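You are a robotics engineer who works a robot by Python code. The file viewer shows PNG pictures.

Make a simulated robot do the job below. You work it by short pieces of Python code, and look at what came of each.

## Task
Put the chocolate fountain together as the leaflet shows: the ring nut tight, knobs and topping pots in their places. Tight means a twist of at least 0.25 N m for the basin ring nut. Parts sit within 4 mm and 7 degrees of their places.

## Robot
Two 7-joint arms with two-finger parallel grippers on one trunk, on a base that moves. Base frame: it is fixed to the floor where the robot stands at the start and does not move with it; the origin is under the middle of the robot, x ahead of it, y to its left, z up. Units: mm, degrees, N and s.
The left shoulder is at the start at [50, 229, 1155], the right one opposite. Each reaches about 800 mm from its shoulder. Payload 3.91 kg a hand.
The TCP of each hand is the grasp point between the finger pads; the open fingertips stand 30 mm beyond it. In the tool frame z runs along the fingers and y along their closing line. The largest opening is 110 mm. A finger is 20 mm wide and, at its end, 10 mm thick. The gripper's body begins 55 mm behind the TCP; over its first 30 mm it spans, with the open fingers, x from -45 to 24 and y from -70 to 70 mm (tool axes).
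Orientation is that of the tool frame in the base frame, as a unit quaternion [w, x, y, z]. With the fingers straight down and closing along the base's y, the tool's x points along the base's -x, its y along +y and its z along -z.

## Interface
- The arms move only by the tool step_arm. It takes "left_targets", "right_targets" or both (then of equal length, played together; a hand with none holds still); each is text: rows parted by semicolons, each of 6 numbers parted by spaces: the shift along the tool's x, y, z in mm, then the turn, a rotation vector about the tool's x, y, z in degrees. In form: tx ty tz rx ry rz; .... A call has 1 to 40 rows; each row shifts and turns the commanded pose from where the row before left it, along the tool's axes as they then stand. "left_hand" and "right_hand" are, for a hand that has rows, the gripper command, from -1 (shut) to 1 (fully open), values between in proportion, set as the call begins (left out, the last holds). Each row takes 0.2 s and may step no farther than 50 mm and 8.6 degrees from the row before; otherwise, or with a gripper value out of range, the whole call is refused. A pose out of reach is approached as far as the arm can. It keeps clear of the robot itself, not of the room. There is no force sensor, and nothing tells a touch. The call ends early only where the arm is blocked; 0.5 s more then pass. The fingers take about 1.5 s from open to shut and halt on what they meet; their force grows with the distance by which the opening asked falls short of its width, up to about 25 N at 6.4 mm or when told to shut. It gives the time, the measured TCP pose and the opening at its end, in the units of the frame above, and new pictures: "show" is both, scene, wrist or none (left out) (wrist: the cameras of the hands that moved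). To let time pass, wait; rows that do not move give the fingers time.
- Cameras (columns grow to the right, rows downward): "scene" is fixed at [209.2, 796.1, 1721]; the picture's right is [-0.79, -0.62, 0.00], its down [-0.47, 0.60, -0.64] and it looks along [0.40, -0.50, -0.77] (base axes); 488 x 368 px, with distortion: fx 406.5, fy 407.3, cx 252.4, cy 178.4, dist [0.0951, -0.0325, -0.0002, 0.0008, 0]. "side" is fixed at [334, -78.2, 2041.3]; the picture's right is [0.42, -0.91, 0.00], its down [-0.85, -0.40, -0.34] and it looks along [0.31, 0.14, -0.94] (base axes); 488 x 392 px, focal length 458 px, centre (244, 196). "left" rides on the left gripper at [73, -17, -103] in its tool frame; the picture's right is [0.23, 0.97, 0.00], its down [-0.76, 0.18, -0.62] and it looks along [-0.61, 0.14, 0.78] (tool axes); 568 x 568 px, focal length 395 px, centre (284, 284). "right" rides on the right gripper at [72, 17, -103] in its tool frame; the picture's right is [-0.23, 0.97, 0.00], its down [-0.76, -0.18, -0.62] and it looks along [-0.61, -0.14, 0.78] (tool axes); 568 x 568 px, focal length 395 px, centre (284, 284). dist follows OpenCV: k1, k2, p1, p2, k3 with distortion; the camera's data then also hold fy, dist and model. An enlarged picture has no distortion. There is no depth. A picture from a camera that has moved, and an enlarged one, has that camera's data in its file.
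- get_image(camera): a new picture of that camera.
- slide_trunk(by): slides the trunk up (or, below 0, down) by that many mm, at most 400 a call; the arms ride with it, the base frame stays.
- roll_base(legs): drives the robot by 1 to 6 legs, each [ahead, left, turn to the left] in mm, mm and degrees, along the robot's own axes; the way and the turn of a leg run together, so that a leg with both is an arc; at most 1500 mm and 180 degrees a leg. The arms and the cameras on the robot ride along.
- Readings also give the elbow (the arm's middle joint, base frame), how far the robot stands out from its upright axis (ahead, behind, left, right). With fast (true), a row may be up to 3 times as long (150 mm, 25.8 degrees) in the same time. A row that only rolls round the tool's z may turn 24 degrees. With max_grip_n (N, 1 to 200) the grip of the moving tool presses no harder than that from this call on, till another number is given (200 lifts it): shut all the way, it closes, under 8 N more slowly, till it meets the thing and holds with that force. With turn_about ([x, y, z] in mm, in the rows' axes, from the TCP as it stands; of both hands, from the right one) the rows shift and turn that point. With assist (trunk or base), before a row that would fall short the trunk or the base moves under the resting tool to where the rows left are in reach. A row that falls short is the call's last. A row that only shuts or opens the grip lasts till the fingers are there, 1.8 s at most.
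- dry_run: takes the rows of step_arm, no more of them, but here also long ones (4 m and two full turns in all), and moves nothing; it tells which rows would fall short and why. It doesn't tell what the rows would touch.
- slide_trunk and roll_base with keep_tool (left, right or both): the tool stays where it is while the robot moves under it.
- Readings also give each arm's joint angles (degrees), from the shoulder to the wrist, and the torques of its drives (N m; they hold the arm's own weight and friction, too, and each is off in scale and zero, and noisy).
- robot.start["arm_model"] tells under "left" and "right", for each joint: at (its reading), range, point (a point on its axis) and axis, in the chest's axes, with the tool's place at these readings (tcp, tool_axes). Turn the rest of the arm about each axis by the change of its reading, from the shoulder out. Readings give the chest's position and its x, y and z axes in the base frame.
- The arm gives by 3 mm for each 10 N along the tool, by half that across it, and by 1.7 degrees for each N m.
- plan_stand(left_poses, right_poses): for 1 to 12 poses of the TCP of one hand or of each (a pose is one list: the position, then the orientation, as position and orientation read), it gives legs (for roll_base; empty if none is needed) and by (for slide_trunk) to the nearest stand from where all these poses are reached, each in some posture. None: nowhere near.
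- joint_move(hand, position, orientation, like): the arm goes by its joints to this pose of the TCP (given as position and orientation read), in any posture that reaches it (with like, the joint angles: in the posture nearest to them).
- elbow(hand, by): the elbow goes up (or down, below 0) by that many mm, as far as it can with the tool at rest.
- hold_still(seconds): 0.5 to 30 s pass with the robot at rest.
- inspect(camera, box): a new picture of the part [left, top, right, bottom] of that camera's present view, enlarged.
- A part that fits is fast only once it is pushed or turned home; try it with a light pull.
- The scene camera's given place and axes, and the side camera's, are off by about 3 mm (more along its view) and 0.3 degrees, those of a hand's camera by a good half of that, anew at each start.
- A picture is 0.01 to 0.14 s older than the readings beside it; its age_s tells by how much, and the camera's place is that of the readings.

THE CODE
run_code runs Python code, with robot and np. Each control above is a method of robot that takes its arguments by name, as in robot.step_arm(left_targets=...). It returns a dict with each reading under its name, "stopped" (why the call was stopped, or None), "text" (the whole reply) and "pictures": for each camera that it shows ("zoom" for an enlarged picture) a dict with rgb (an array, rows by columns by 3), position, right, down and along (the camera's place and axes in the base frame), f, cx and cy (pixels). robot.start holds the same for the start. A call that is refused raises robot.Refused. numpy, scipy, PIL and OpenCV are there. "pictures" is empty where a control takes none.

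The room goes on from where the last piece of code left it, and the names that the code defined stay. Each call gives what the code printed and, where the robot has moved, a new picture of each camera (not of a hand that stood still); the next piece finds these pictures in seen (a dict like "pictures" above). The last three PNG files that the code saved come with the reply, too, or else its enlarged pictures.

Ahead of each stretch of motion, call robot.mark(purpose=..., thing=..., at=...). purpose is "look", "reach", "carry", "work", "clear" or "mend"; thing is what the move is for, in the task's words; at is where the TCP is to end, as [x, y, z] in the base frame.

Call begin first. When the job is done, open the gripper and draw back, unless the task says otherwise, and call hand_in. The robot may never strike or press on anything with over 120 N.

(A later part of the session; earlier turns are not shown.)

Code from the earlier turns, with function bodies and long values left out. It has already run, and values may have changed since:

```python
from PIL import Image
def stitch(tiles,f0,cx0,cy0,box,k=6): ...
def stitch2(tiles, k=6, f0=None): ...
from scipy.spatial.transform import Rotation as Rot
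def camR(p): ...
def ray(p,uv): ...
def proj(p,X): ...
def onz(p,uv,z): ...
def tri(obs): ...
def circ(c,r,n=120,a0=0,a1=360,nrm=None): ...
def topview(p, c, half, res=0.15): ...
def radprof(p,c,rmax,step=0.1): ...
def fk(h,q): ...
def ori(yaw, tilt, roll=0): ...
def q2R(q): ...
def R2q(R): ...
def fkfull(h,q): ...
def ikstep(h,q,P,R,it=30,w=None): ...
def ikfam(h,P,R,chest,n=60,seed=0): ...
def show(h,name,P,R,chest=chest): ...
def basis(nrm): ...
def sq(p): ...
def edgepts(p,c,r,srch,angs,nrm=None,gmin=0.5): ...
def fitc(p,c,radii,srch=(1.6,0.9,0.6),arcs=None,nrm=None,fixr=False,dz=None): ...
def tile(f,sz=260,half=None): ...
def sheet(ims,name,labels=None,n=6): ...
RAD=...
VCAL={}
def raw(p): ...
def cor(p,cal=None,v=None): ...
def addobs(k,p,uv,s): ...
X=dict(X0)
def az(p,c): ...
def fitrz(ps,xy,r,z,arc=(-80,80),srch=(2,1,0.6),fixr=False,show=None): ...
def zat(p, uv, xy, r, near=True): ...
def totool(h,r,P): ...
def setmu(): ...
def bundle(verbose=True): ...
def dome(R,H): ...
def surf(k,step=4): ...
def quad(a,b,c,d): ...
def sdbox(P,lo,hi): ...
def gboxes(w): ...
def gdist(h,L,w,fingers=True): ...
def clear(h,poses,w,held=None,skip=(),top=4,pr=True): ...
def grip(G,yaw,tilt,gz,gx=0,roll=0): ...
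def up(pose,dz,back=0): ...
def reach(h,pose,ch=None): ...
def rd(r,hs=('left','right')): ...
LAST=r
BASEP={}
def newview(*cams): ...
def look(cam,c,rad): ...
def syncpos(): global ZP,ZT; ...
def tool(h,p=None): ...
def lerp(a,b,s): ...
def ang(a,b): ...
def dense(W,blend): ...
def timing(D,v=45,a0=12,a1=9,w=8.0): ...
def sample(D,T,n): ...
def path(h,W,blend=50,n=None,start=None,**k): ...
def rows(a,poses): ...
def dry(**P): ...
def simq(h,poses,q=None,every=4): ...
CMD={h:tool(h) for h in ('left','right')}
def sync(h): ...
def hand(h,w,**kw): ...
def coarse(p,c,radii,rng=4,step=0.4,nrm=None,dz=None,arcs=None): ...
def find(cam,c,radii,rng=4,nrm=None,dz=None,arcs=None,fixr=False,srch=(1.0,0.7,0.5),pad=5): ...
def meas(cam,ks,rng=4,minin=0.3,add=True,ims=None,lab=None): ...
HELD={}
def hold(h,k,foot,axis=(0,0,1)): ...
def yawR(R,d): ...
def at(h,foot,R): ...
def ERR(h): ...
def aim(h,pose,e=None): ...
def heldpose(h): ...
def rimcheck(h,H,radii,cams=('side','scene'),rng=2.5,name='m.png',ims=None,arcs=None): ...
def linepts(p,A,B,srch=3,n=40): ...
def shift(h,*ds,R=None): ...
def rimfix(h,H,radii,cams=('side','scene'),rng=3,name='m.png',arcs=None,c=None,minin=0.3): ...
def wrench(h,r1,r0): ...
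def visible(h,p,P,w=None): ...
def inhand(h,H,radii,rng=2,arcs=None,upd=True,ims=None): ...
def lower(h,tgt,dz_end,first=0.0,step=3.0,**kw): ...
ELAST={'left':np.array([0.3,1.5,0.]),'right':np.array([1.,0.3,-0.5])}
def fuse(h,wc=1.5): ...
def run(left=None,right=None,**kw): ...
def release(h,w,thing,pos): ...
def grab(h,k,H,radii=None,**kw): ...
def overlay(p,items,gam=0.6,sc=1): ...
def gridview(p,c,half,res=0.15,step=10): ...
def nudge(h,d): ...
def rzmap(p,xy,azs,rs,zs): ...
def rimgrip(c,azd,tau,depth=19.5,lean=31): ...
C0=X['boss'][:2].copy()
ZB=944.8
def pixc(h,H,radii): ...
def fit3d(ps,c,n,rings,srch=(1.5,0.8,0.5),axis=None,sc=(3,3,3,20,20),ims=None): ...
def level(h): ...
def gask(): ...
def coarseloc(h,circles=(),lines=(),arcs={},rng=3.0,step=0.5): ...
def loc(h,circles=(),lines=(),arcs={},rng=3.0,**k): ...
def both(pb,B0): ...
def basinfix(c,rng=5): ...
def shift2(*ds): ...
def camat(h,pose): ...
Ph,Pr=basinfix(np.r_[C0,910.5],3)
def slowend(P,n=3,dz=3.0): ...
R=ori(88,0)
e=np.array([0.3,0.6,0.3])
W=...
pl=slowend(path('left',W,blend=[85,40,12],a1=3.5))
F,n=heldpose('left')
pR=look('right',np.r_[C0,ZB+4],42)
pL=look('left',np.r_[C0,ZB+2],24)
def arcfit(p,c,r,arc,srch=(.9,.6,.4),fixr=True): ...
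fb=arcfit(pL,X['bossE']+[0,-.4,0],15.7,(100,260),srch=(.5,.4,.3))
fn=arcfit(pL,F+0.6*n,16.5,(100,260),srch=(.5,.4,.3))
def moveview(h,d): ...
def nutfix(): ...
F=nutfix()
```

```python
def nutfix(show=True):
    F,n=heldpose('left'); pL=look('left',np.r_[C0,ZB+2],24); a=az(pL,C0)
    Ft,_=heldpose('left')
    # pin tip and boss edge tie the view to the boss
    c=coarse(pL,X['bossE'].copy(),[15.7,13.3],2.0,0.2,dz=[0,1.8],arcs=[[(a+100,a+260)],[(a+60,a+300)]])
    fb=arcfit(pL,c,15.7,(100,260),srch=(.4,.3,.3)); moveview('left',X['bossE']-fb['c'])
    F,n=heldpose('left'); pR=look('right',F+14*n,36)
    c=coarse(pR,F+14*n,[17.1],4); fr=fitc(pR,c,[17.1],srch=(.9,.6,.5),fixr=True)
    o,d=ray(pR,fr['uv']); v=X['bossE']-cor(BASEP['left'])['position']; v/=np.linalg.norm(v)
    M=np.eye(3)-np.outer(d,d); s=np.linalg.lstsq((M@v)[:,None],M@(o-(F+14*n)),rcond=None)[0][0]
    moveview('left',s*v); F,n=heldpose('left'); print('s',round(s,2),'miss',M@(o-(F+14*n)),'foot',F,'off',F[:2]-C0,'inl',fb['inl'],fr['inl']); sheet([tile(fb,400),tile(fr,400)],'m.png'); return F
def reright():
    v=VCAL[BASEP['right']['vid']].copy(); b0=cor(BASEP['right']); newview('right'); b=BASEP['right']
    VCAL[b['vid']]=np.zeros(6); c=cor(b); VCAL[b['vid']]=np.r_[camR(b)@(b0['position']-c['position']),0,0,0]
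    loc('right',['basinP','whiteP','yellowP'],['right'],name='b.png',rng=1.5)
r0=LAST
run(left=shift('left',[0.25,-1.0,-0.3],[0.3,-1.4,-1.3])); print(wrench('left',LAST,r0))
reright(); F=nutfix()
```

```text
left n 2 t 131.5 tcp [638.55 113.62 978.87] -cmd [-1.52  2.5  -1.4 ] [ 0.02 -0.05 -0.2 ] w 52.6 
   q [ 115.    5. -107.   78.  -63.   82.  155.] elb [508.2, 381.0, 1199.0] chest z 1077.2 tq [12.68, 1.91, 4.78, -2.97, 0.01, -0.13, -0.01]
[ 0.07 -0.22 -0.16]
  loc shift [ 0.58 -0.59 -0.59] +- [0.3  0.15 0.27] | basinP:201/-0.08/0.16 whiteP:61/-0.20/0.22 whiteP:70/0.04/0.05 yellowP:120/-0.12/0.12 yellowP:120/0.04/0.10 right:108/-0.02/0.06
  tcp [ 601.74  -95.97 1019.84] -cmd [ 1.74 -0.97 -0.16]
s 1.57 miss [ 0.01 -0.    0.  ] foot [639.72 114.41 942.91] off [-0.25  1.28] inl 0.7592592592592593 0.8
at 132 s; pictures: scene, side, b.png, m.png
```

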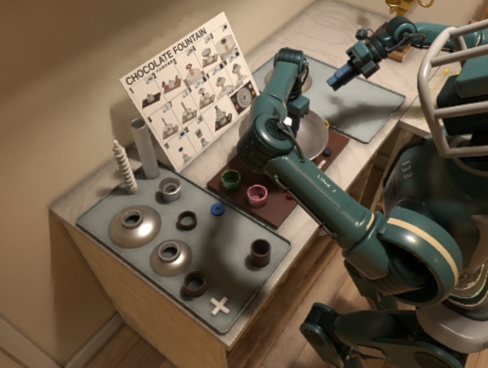

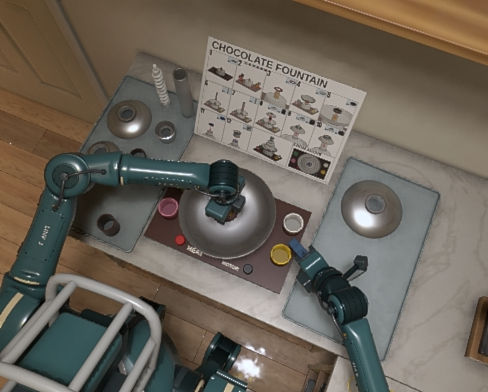

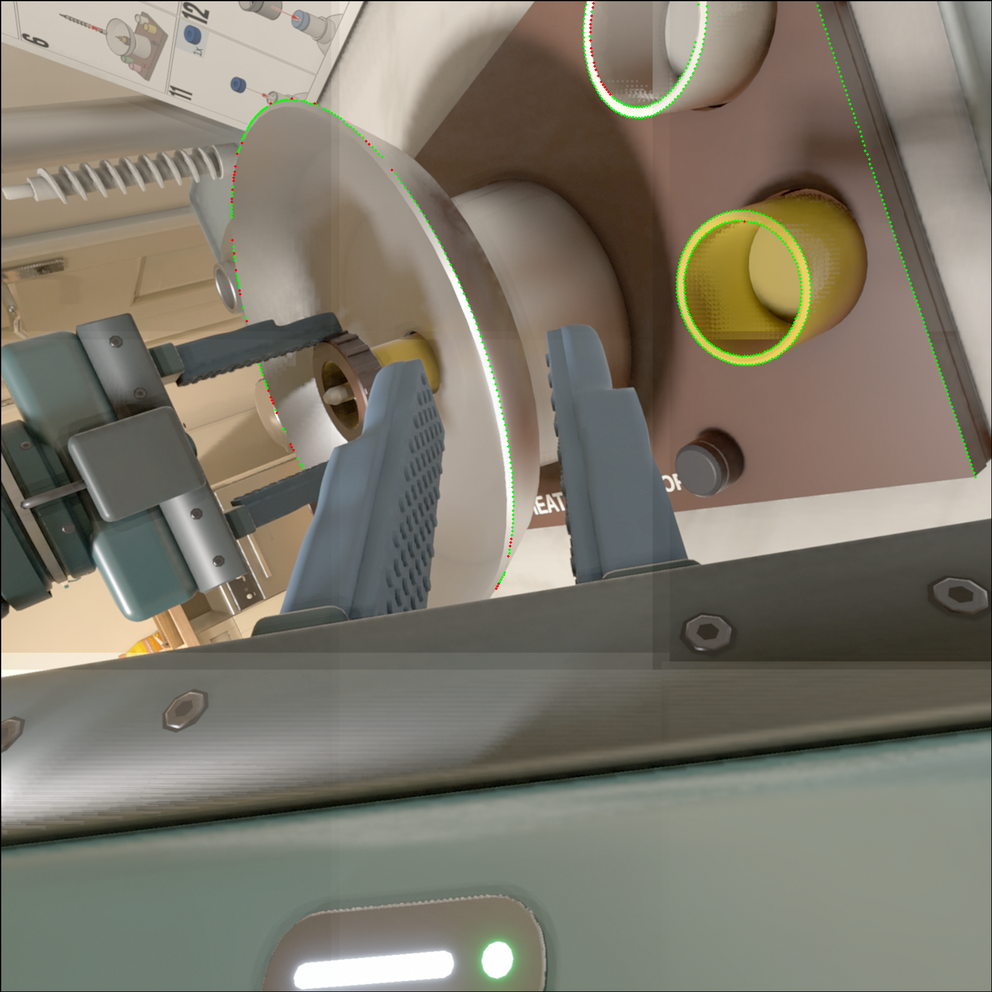

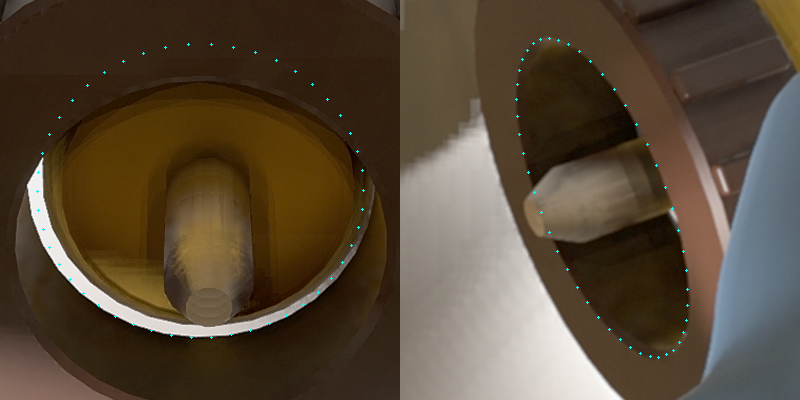

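```python
def nutz():
    """height of the nut from the right hand's picture, given that it is on the boss's axis"""
    F,n=heldpose('left'); c0=np.r_[C0,F[2]+14]; pR=look('right',c0,40); best=None
    a=az(pR,c0); vis=lambda P:visible('right',pR,P)
    for dz in np.arange(-4,4.1,1):
        f=fitc(pR,c0+[0,0,dz],[17.1,25.95],srch=(.9,.6),fixr=True)
        if best is None or f['inl']>best['inl']: best=f
    o,d=ray(pR,best['uv']); P=o+d*(C0[1]-o[1])/d[1]; print('  nut top',P,'foot z %.1f'%(P[2]-14),'inl %.2f'%best['inl']); sheet([tile(best,500)],'m.png'); return P[2]-14
r0=LAST
run(left=shift('left',*[[0.3,0.2,-z] for z in (1.5,4,7,10)])); print(wrench('left',LAST,r0)); reright(); z=nutz()
if z<935:
    r1=LAST; run(left=shift('left',*[[0,0,-z] for z in (3,6,9,12)])); print(wrench('left',LAST,r1)); reright(); z=nutz()
```

```text
left n 4 t 132.6 tcp [639.62 113.54 968.41] -cmd [-0.75  2.21 -1.85] [-0.05 -0.06 -0.23] w 52.6 
   q [ 114.    5. -107.   78.  -63.   81.  156.] elb [508.6, 379.3, 1197.4] chest z 1077.2 tq [12.65, 2.35, 4.97, -2.95, 0.03, -0.17, 0.0]
[-0.01  0.12 -0.33]
  loc shift [ 0.51 -0.68 -0.63] +- [0.3  0.16 0.28] | basinP:197/-0.08/0.15 whiteP:63/-0.20/0.20 whiteP:70/0.04/0.05 yellowP:120/-0.12/0.12 yellowP:120/0.07/0.10 right:108/-0.02/0.06
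  tcp [ 601.76  -96.04 1019.82] -cmd [ 1.76 -1.04 -0.18]
  nut top [639.85 113.14 947.06] foot z 933.1 inl 0.47
left n 4 t 133.8 tcp [639.48 113.09 957.55] -cmd [-0.89  1.77 -0.71] [-0.04 -0.07 -0.24] w 52.6 
   q [ 113.    5. -108.   78.  -64.   80.  156.] elb [510.9, 382.7, 1194.8] chest z 1077.2 tq [12.6, 1.67, 4.7, -3.39, -0.12, -0.26, -0.05]
[-0.95  0.33  0.69]
  loc shift [ 0.64 -0.58 -0.57] +- [0.3  0.15 0.27] | basinP:201/-0.03/0.15 whiteP:63/-0.20/0.20 whiteP:70/0.04/0.05 yellowP:120/-0.12/0.12 yellowP:120/0.10/0.10 right:108/-0.02/0.07
  tcp [ 601.7   -96.05 1019.88] -cmd [ 1.7  -1.05 -0.12]
  nut top [640.53 113.14 935.71] foot z 921.7 inl 0.17
at 134 s; pictures: scene, left, side, b.png, m.png
```

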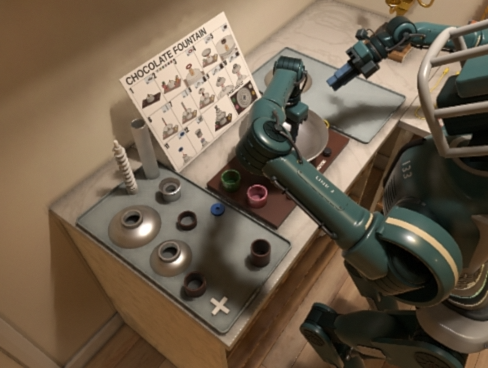

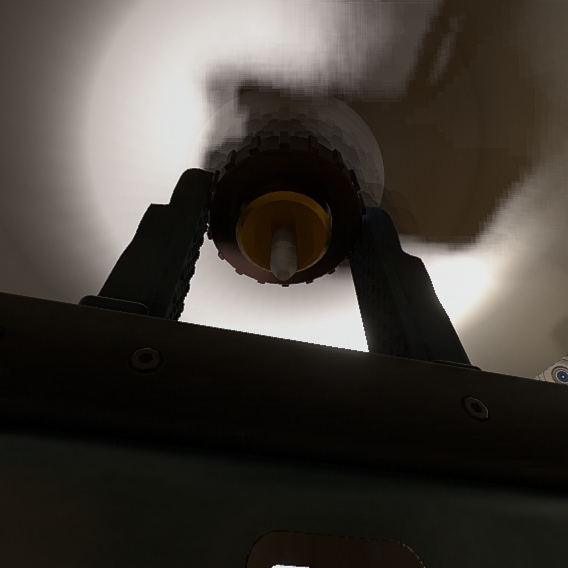

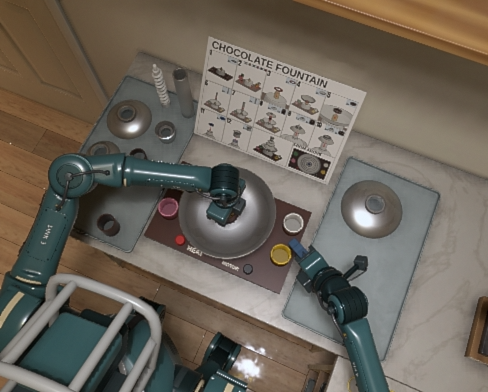

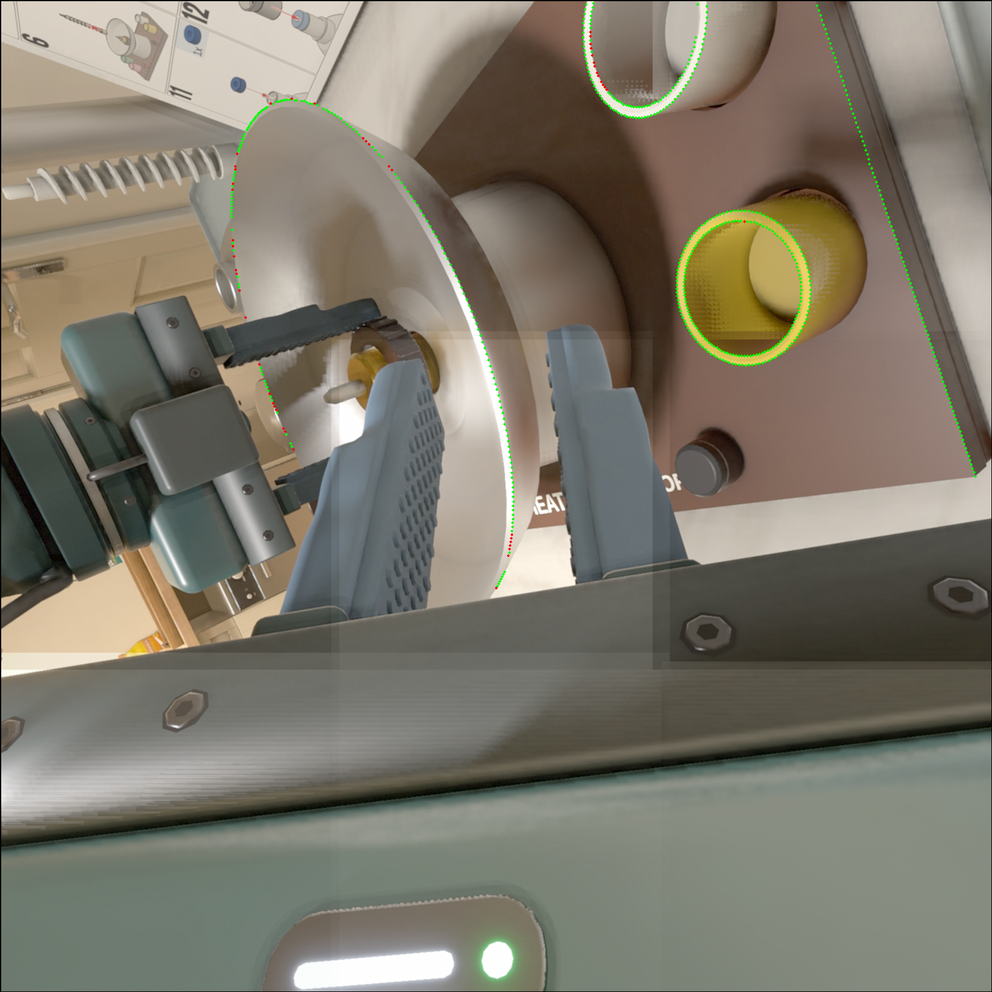

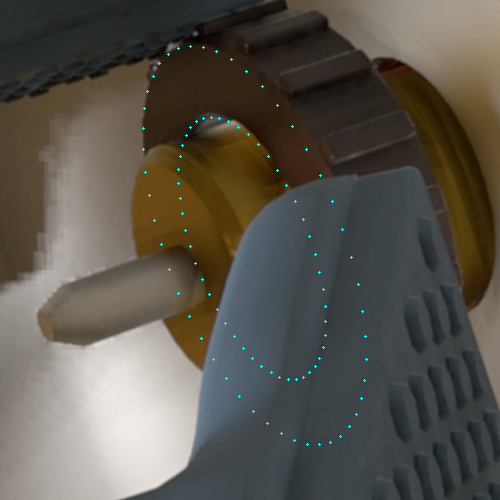

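```python
rF=LAST
def bossview():
    """tie the left view to the boss's top (position and size)"""
    p=look('left',np.r_[C0,ZB],22)
    c=coarse(p,X['bossE'].copy(),[15.7,13.4],2.5,0.25,dz=[0,1.8],arcs=[[(az(p,C0)-100,az(p,C0)+100)],None]); ims=[]
    c,nn=fit3d([p],c,[0,0,1],[(15.7,0,(-110,110)),(13.4,1.8,'all')],srch=(.6,.4,.3),sc=(2,2,2,.01,.01),ims=ims); sheet(ims,'a.png')
    moveview('left',X['bossE']-c); F,n=heldpose('left'); print('  foot',F,'off',F[:2]-C0,'err',ERR('left')); return F
F=bossview()
run(left=shift('left',*[[0,0,-z] for z in (2.5,5,7.5)])); print(wrench('left',LAST,rF)); reright(); z=nutz(); F=bossview()
```

```text
fit3d [638.85 114.15 944.39] tilt [-0.  0.] sd [0.1  0.28 0.51 0.01 0.01] | 72/-0.07/0.08 64/0.14/0.15
  foot [640.53 112.08 921.6 ] off [ 0.57 -1.06] err [ 0.23  0.76 -2.1 ]
left n 3 t 134.6 tcp [639.78 113.02 950.41] -cmd [-0.58  1.69 -0.35] [-0.14 -0.05 -0.22] w 52.6 
   q [ 112.    5. -108.   79.  -65.   79.  156.] elb [515.7, 382.7, 1192.4] chest z 1077.3 tq [11.54, 0.49, 4.74, -2.94, 0.21, -0.42, 0.0]
[1.23 1.5  1.83]
  loc shift [ 0.55 -0.61 -0.61] +- [0.3  0.16 0.27] | basinP:191/-0.06/0.14 whiteP:61/-0.20/0.20 whiteP:70/0.04/0.05 yellowP:117/-0.12/0.12 yellowP:120/0.10/0.10 right:108/-0.02/0.06
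  tcp [ 601.52  -95.61 1020.19] -cmd [ 1.52 -0.61  0.19]
  nut top [640.42 113.14 929.52] foot z 915.5 inl 0.26
   fit3d [639.4  114.07 944.49] tilt [0. 0.] sd [0.1  0.28 0.47 0.01 0.01] | 66/-0.06/0.08 84/0.15/0.16
  foot [640.27 112.02 914.36] off [ 0.31 -1.12] err [-0.02  0.77 -1.84]
at 135 s; pictures: scene, left, side, b.png, m.png, a.png
```

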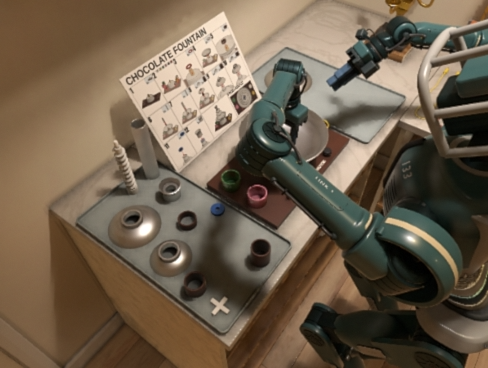

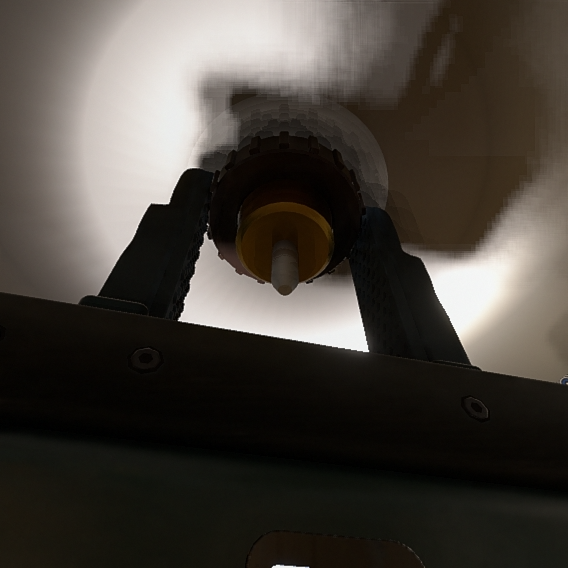

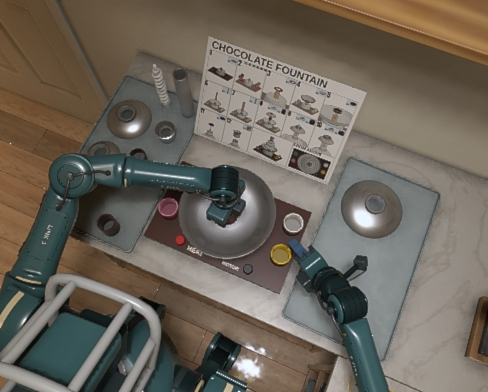

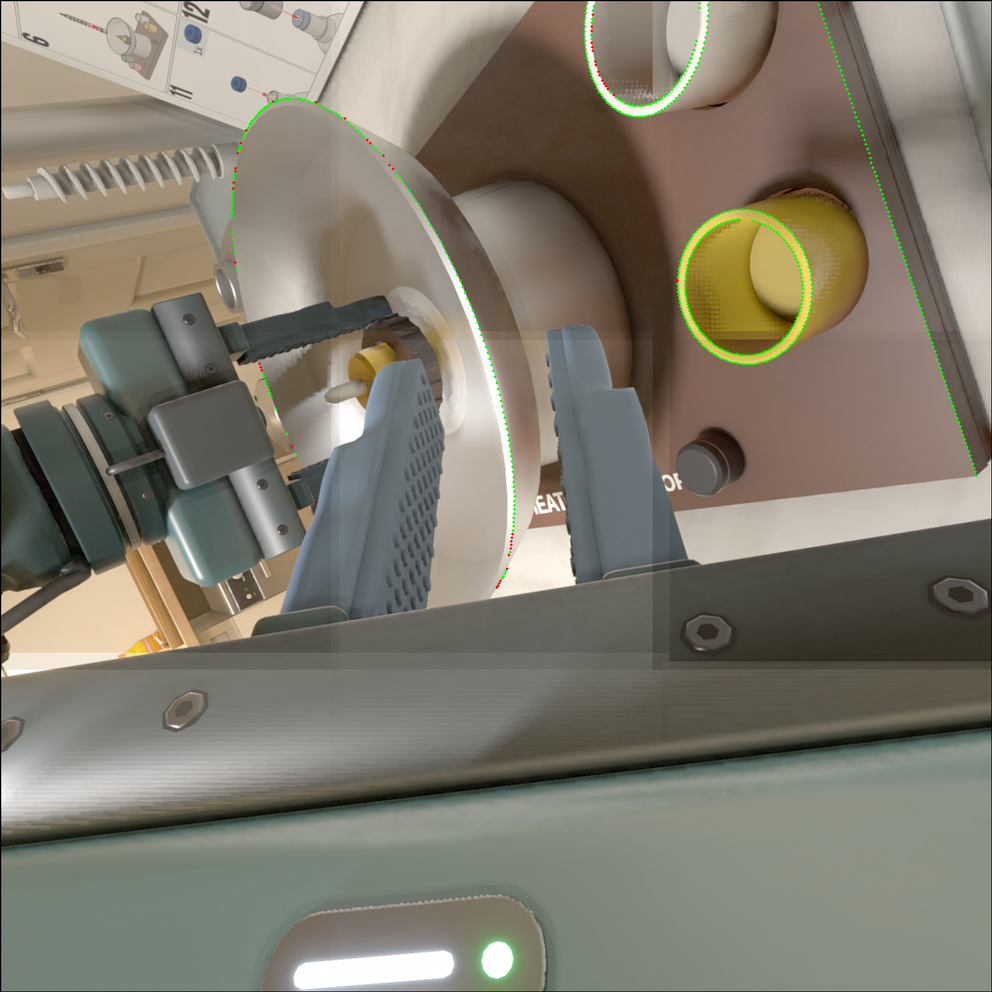

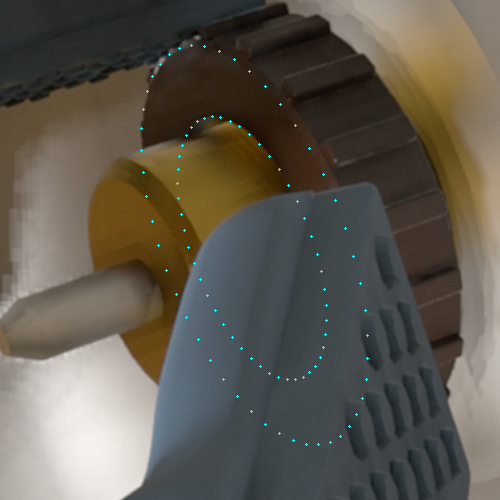

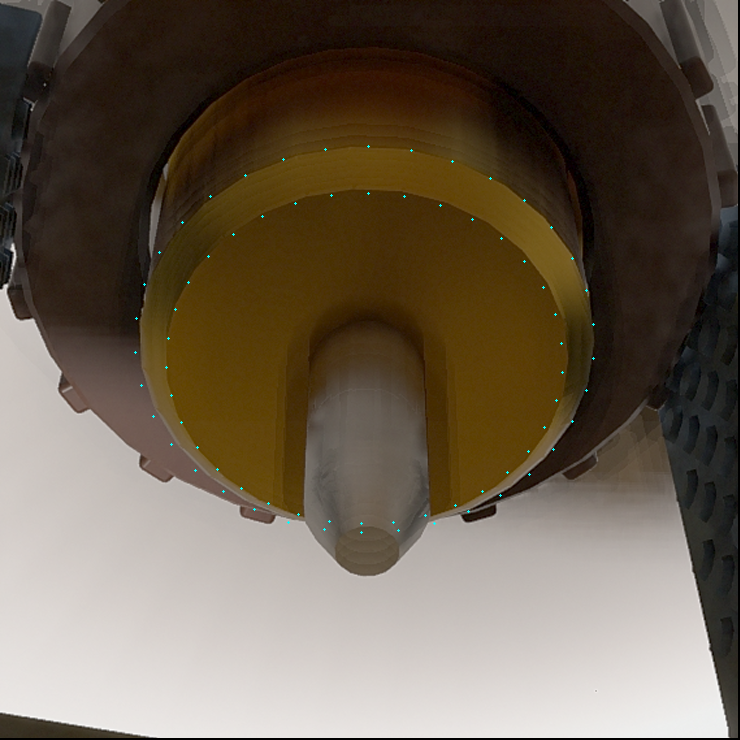

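```python
X['bossE']=np.r_[C0,942.8]
def bossview():
    p=look('left',np.r_[C0,ZB],22)
    c=coarse(p,X['bossE'].copy(),[15.5,13.5],2.5,0.25,dz=[0,2],arcs=[[(az(p,C0)-100,az(p,C0)+100)],None]); ims=[]
    c,nn=fit3d([p],c,[0,0,1],[(15.5,0,(-110,110)),(13.5,2,'all')],srch=(.6,.4,.3),sc=(2,2,2,.01,.01),ims=ims); sheet(ims,'a.png')
    moveview('left',X['bossE']-c); F,n=heldpose('left'); print('  foot',F,'off',F[:2]-C0,'err',ERR('left')); return F
F=bossview()
run(left=shift('left',*[[0,0,-z] for z in (1.5,3)])); print(wrench('left',LAST,rF)); F=bossview()
```

```text
fit3d [640.03 113.47 943.22] tilt [-0.  0.] sd [0.08 0.22 0.37 0.01 0.01] | 73/-0.03/0.04 110/0.03/0.03
  foot [640.2  111.69 913.93] off [ 0.24 -1.45] err [-0.09  0.44 -2.27]
left n 2 t 135.3 tcp [639.64 112.9  949.03] -cmd [-0.73  1.58  1.27] [-0.16 -0.09 -0.21] w 52.6 
   q [ 112.    5. -108.   79.  -65.   79.  156.] elb [515.7, 382.7, 1192.4] chest z 1077.3 tq [8.52, 0.97, 2.89, -2.03, 0.05, -0.44, -0.07]
[0.46 1.12 8.62]
   fit3d [639.35 114.29 943.35] tilt [-0.  0.] sd [0.08 0.22 0.37 0.01 0.01] | 73/-0.03/0.06 110/0.03/0.03
  foot [640.19 111.67 913.92] off [ 0.23 -1.47] err [-0.12  0.43  0.72]
at 135 s; pictures: scene, side, a.png
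```

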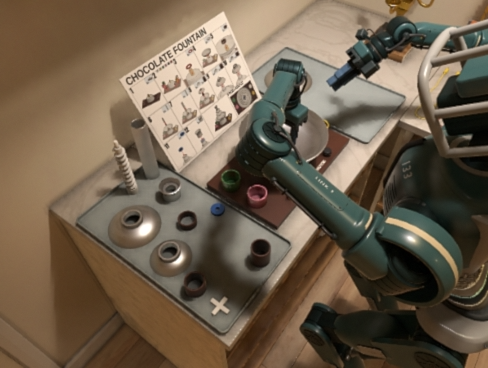

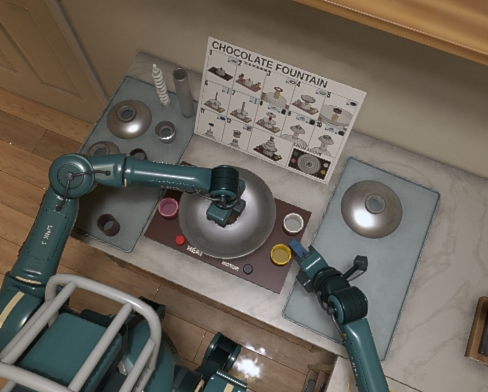

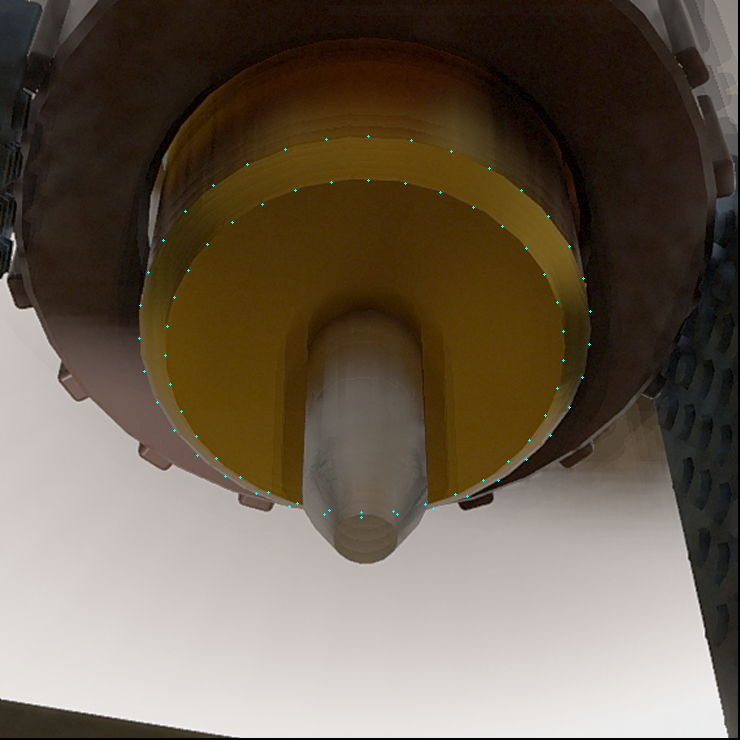

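```python
def turn(deg,dz=0,step=20,**kw):
    n=int(np.ceil(abs(deg)/step)); P,R=CMD['left']
    ps=[(P+[0,0,dz*(i+1)/n],R@Rot.from_euler('z',deg*(i+1)/n,degrees=True).as_matrix()) for i in range(n)]
    r=run(left=ps,quiet=True,**kw); T=tool('left')
    print('turn',deg,'t',r['time_s'],'J7',r['left_joint angles'][6],'tq',r['left_joint torques'],'lag',np.degrees(Rot.from_matrix(CMD['left'][1].T@T[1]).as_rotvec()),'w',r['left_grip_width'],'F',wrench('left',r,rF)); return r
robot.mark(purpose='work',thing='basin ring nut',at=(CMD['left'][0]-[0,0,2]).round(0).tolist())
NUT0=look('left',heldpose('left')[0]+[0,0,14],32)
turn(90,0,step=15,max_grip_n=14,wl=0)
F=bossview(); reright(); z=nutz()
```

```text
turn 90 t 137.0 J7 68.9 tq [9.86, 0.07, 3.68, -2.39, -0.33, -0.47, -0.12] lag [-0.16  0.2  -0.53] w 52.9 F [-0.67  1.36  6.02]
   fit3d [640.67 113.5  944.91] tilt [0. 0.] sd [0.21 0.08 0.37 0.01 0.01] | 74/-0.03/0.03 110/0.04/0.05
  foot [638.74 112.85 913.57] off [-1.22 -0.29] err [-1.76  1.52  0.37]
  loc shift [ 1.4   0.56 -0.1 ] +- [0.3  0.16 0.27] | basinP:194/-0.09/0.16 whiteP:63/-0.19/0.19 whiteP:70/0.05/0.05 yellowP:120/-0.12/0.12 yellowP:120/0.03/0.04 right:108/-0.02/0.03
  tcp [ 601.24  -95.94 1020.11] -cmd [ 1.24 -0.94  0.11]
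  nut top [640.32 113.14 928.88] foot z 914.9 inl 0.22
at 137 s; pictures: scene, left, side, a.png, b.png, m.png
```

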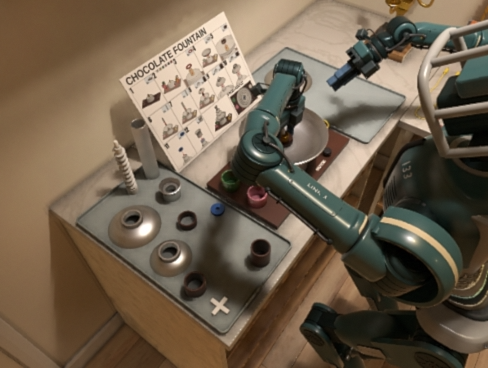

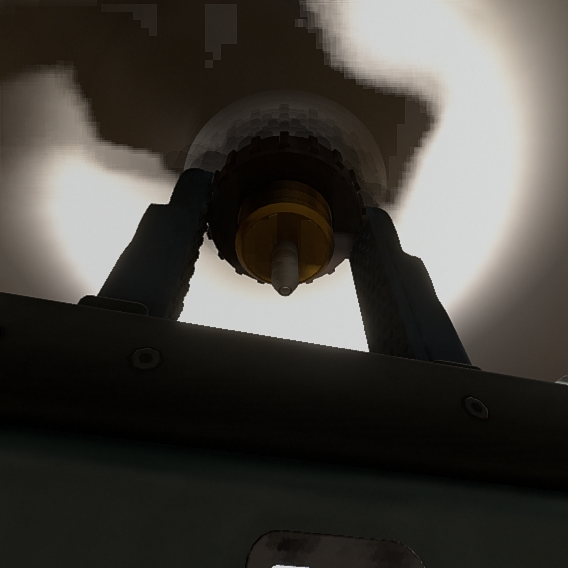

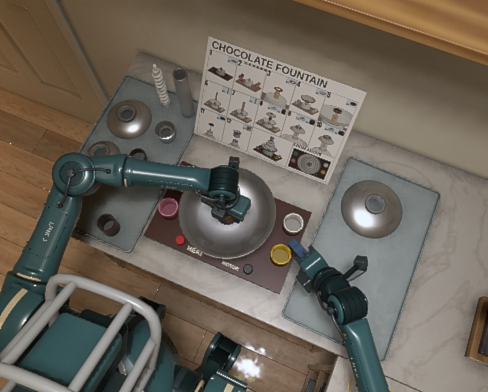

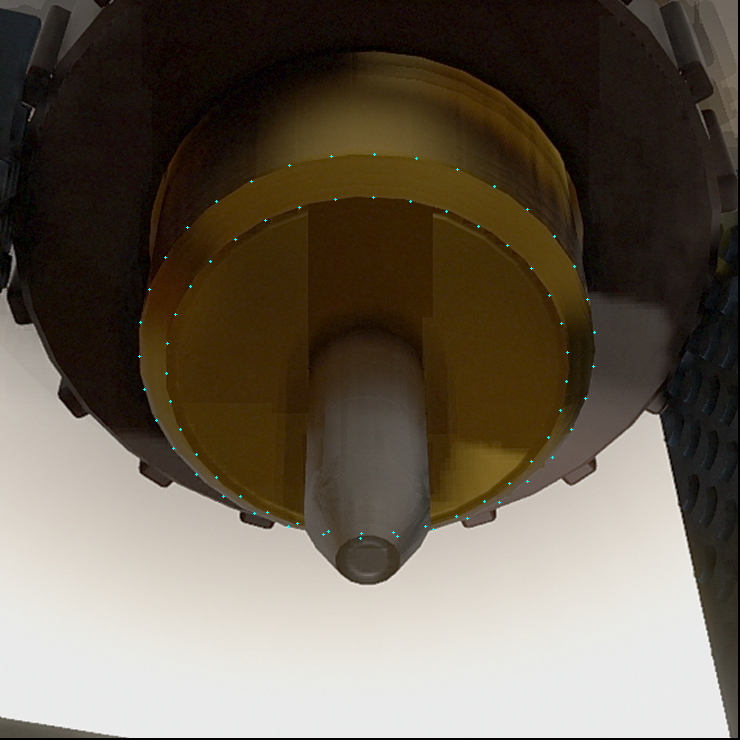

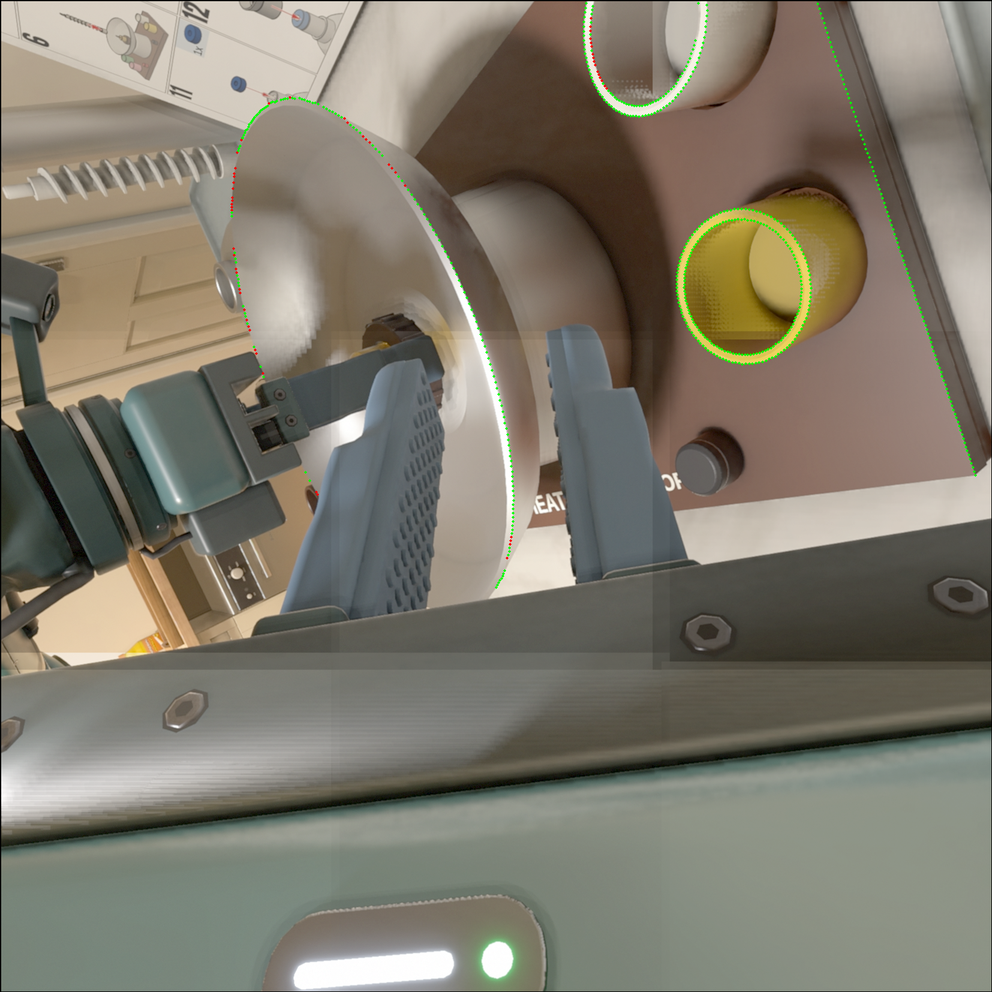

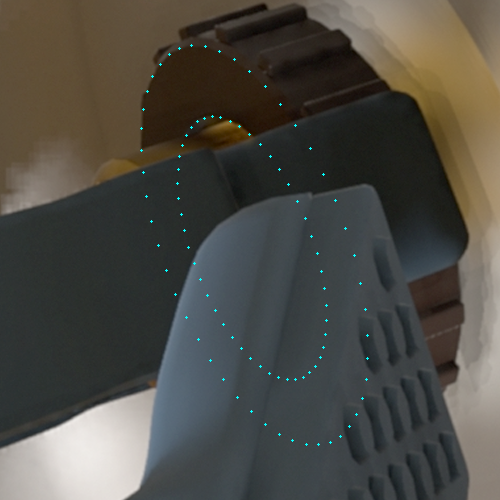

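```python
def nuth():
    F=bossview(); T=tool('left'); o=(F[:2]-C0)@T[1][:2,0]; c=cor(BASEP['left'])['position']; t=np.linalg.norm(c[:2]-C0)/(c[2]-943)
    print('  nut foot on axis: %.2f'%(F[2]-o/t)); return F[2]-o/t
nuth()
print([l for l in LAST['text'].split('\n') if 'allow' in l])
turn(228,-1.6,step=19); nuth()
```

```text
fit3d [640.03 113.15 942.93] tilt [0. 0.] sd [0.21 0.08 0.37 0.01 0.01] | 73/-0.03/0.04 107/0.03/0.03
  foot [638.67 112.83 913.45] off [-1.29 -0.31] err [-1.83  1.51  0.25]
  nut foot on axis: 915.40
["left joints allow a turn about the tool's z of: [240.0, -130.0]"]
turn 228 t 140.1 J7 -157.4 tq [9.74, -0.95, 3.13, -0.45, 0.59, -0.27, -0.11] lag [-0.32 -0.36 -0.15] w 52.9 F [4.53 1.68 6.29]
   fit3d [637.86 114.   944.93] tilt [-0.  0.] sd [0.19 0.14 0.35 0.01 0.01] | 71/-0.01/0.03 103/0.05/0.05
  foot [641.02 112.35 911.83] off [ 1.06 -0.79] err [0.45 1.13 0.22]
  nut foot on axis: 913.70
at 140 s; pictures: scene, left, side, a.png
```

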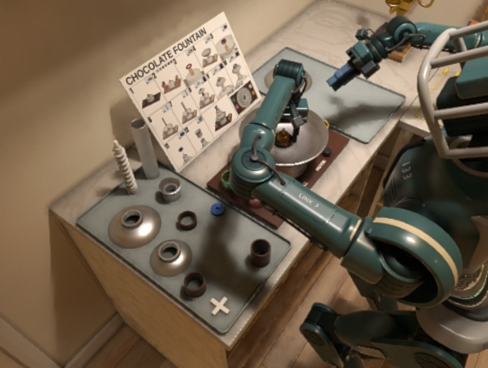

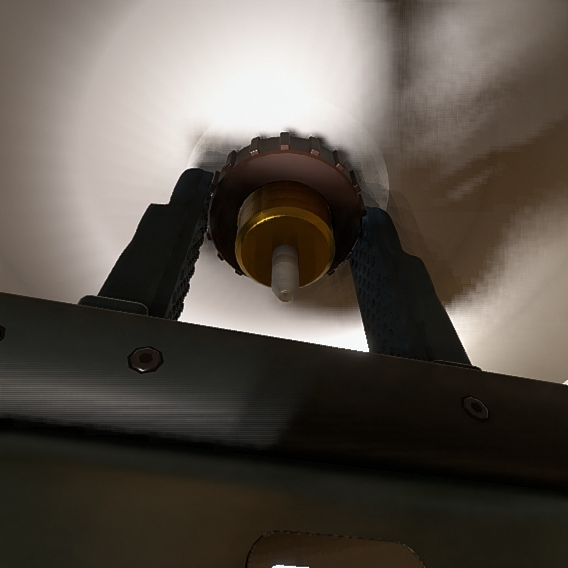

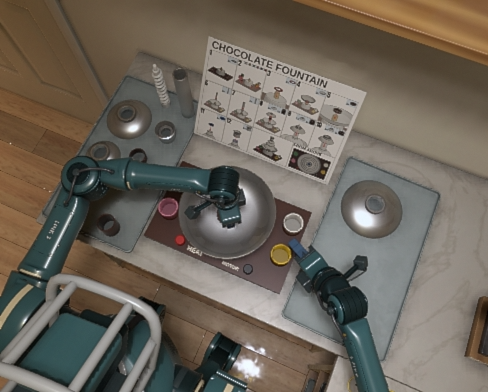

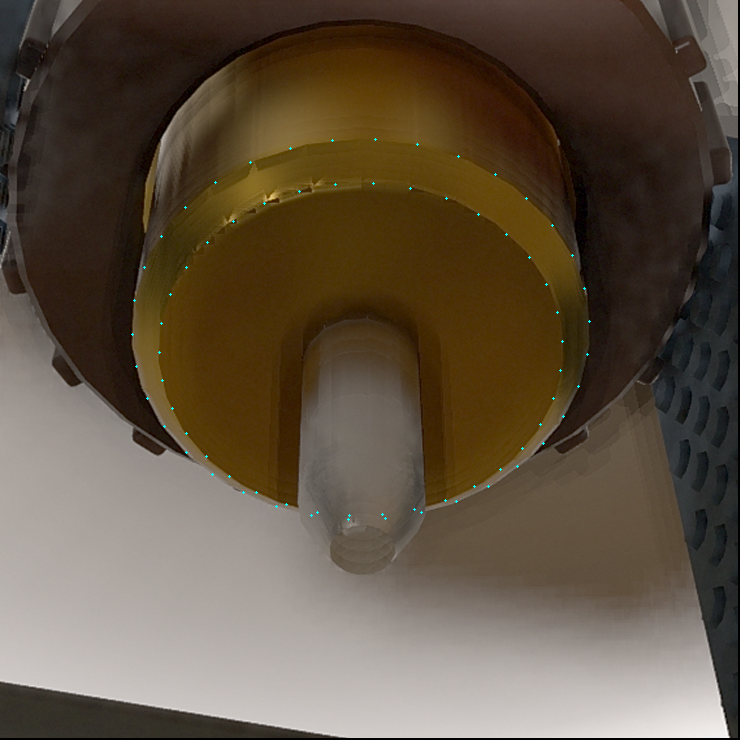

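```python
P,R=CMD['left']; P=P+[0,0,2.0]
ps=[(P,R),(P,R)]+[(P,R@Rot.from_euler('z',-a,degrees=True).as_matrix()) for a in np.linspace(0,318,15)[1:]]
run(left=ps,wl=63); rO=LAST
hand('left',0,max_grip_n=14); rF=LAST
F,n=heldpose('left'); f=find('left',F+14*n,RAD['nut'],2.5,arcs=[[(az(cor(BASEP['left']),F)-100,az(cor(BASEP['left']),F)+100)],None]); T=tool('left'); print(f['c']-(F+14*n),f['r'],f['inl'])
nuth()
turn(180,-2.2,step=20); nuth()
```

```text
left n 16 t 143.6 tcp [640.39 112.91 947.87] -cmd [ 0.02  1.59 -0.29] [ 0.03 -0.26  0.04] w 62.9 
   q [ 113.    4. -110.   79.  -64.   78.  156.] elb [511.0, 379.8, 1189.0] chest z 1075.5 tq [12.94, 1.51, 4.85, -3.34, 0.15, -0.06, -0.04]
left n 1 t 144.7 tcp [639.94 113.08 947.75] -cmd [-0.43  1.76 -0.41] [ 0.05 -0.12 -0.02] w 52.2 
   q [ 113.    4. -109.   79.  -64.   78.  156.] elb [511.0, 379.8, 1189.0] chest z 1075.5 tq [13.24, 1.32, 5.08, -3.83, -0.24, -0.49, -0.01]
[ 0.29 -1.29  0.  ] [16.91 26.34] 0.7967914438502673
   fit3d [639.63 114.32 946.  ] tilt [-0.  0.] sd [0.08 0.22 0.37 0.01 0.01] | 71/-0.01/0.05 111/0.05/0.05
  foot [640.23 111.95 909.99] off [ 0.27 -1.19] err [-0.1   0.58 -3.61]
  nut foot on axis: 911.72
turn 180 t 146.9 J7 -20.4 tq [12.92, -0.28, 5.93, -2.0, 0.09, -0.61, -0.12] lag [-0.15  0.02 -0.18] w 52.2 F [ 2.36  1.67 -0.24]
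   fit3d [640.09 112.19 944.24] tilt [-0. -0.] sd [0.08 0.22 0.36 0.01 0.01] | 73/-0.03/0.06 110/0.03/0.03
  foot [639.68 114.34 908.88] off [-0.28  1.2 ] err [-0.7   3.04 -2.52]
  nut foot on axis: 910.60
at 147 s; pictures: scene, left, side, a.png
```

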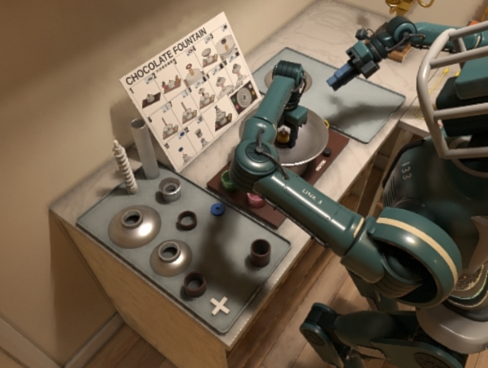

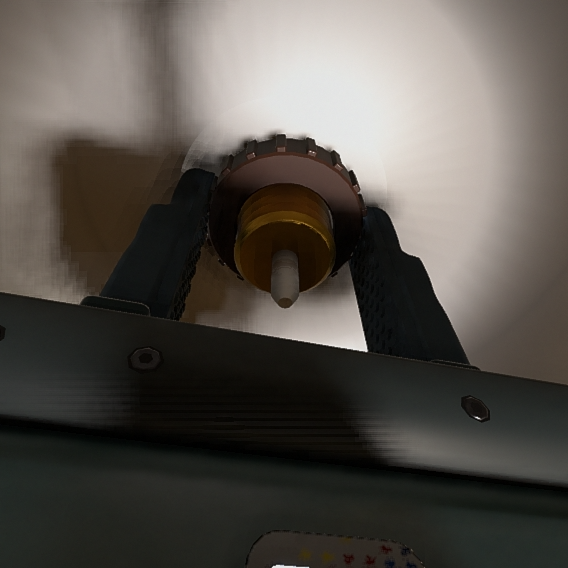

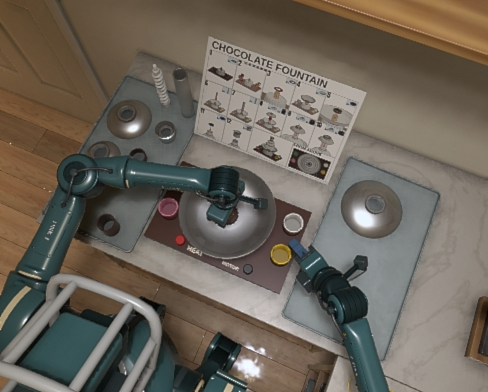

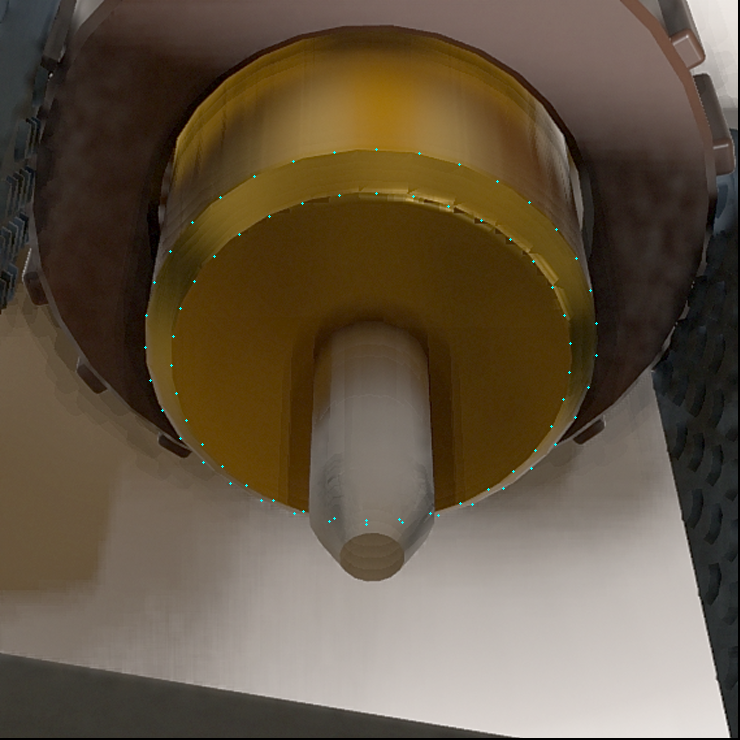

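```python
for k in range(2):
    r=turn(70,-0.6,step=17.5); nuth()
    if r['left_joint torques'][6]<-0.2: break
```

```text
turn 70 t 148.2 J7 -90.0 tq [12.5, 0.29, 5.47, -1.9, -0.37, -0.63, -0.09] lag [-0.2  -0.14 -0.01] w 52.2 F [0.46 1.21 0.97]
   fit3d [638.69 113.43 944.58] tilt [-0. -0.] sd [0.21 0.13 0.33 0.01 0.01] | 72/-0.01/0.04 82/0.05/0.05
  foot [641.09 113.79 908.41] off [1.13 0.66] err [ 0.65  2.43 -2.39]
  nut foot on axis: 910.23
turn 70 t 149.4 J7 -159.7 tq [13.02, 0.79, 5.58, -1.03, 0.13, -0.17, -0.09] lag [-0.23 -0.24  0.28] w 52.2 F [ 3.64 -0.58 -0.92]
   fit3d [639.25 114.67 944.56] tilt [-0.  0.] sd [0.18 0.15 0.34 0.01 0.01] | 73/-0.01/0.04 107/0.02/0.05
  foot [640.97 112.35 908.18] off [ 1.01 -0.79] err [ 0.5   1.11 -2.02]
  nut foot on axis: 909.94
at 149 s; pictures: scene, left, side, a.png
```

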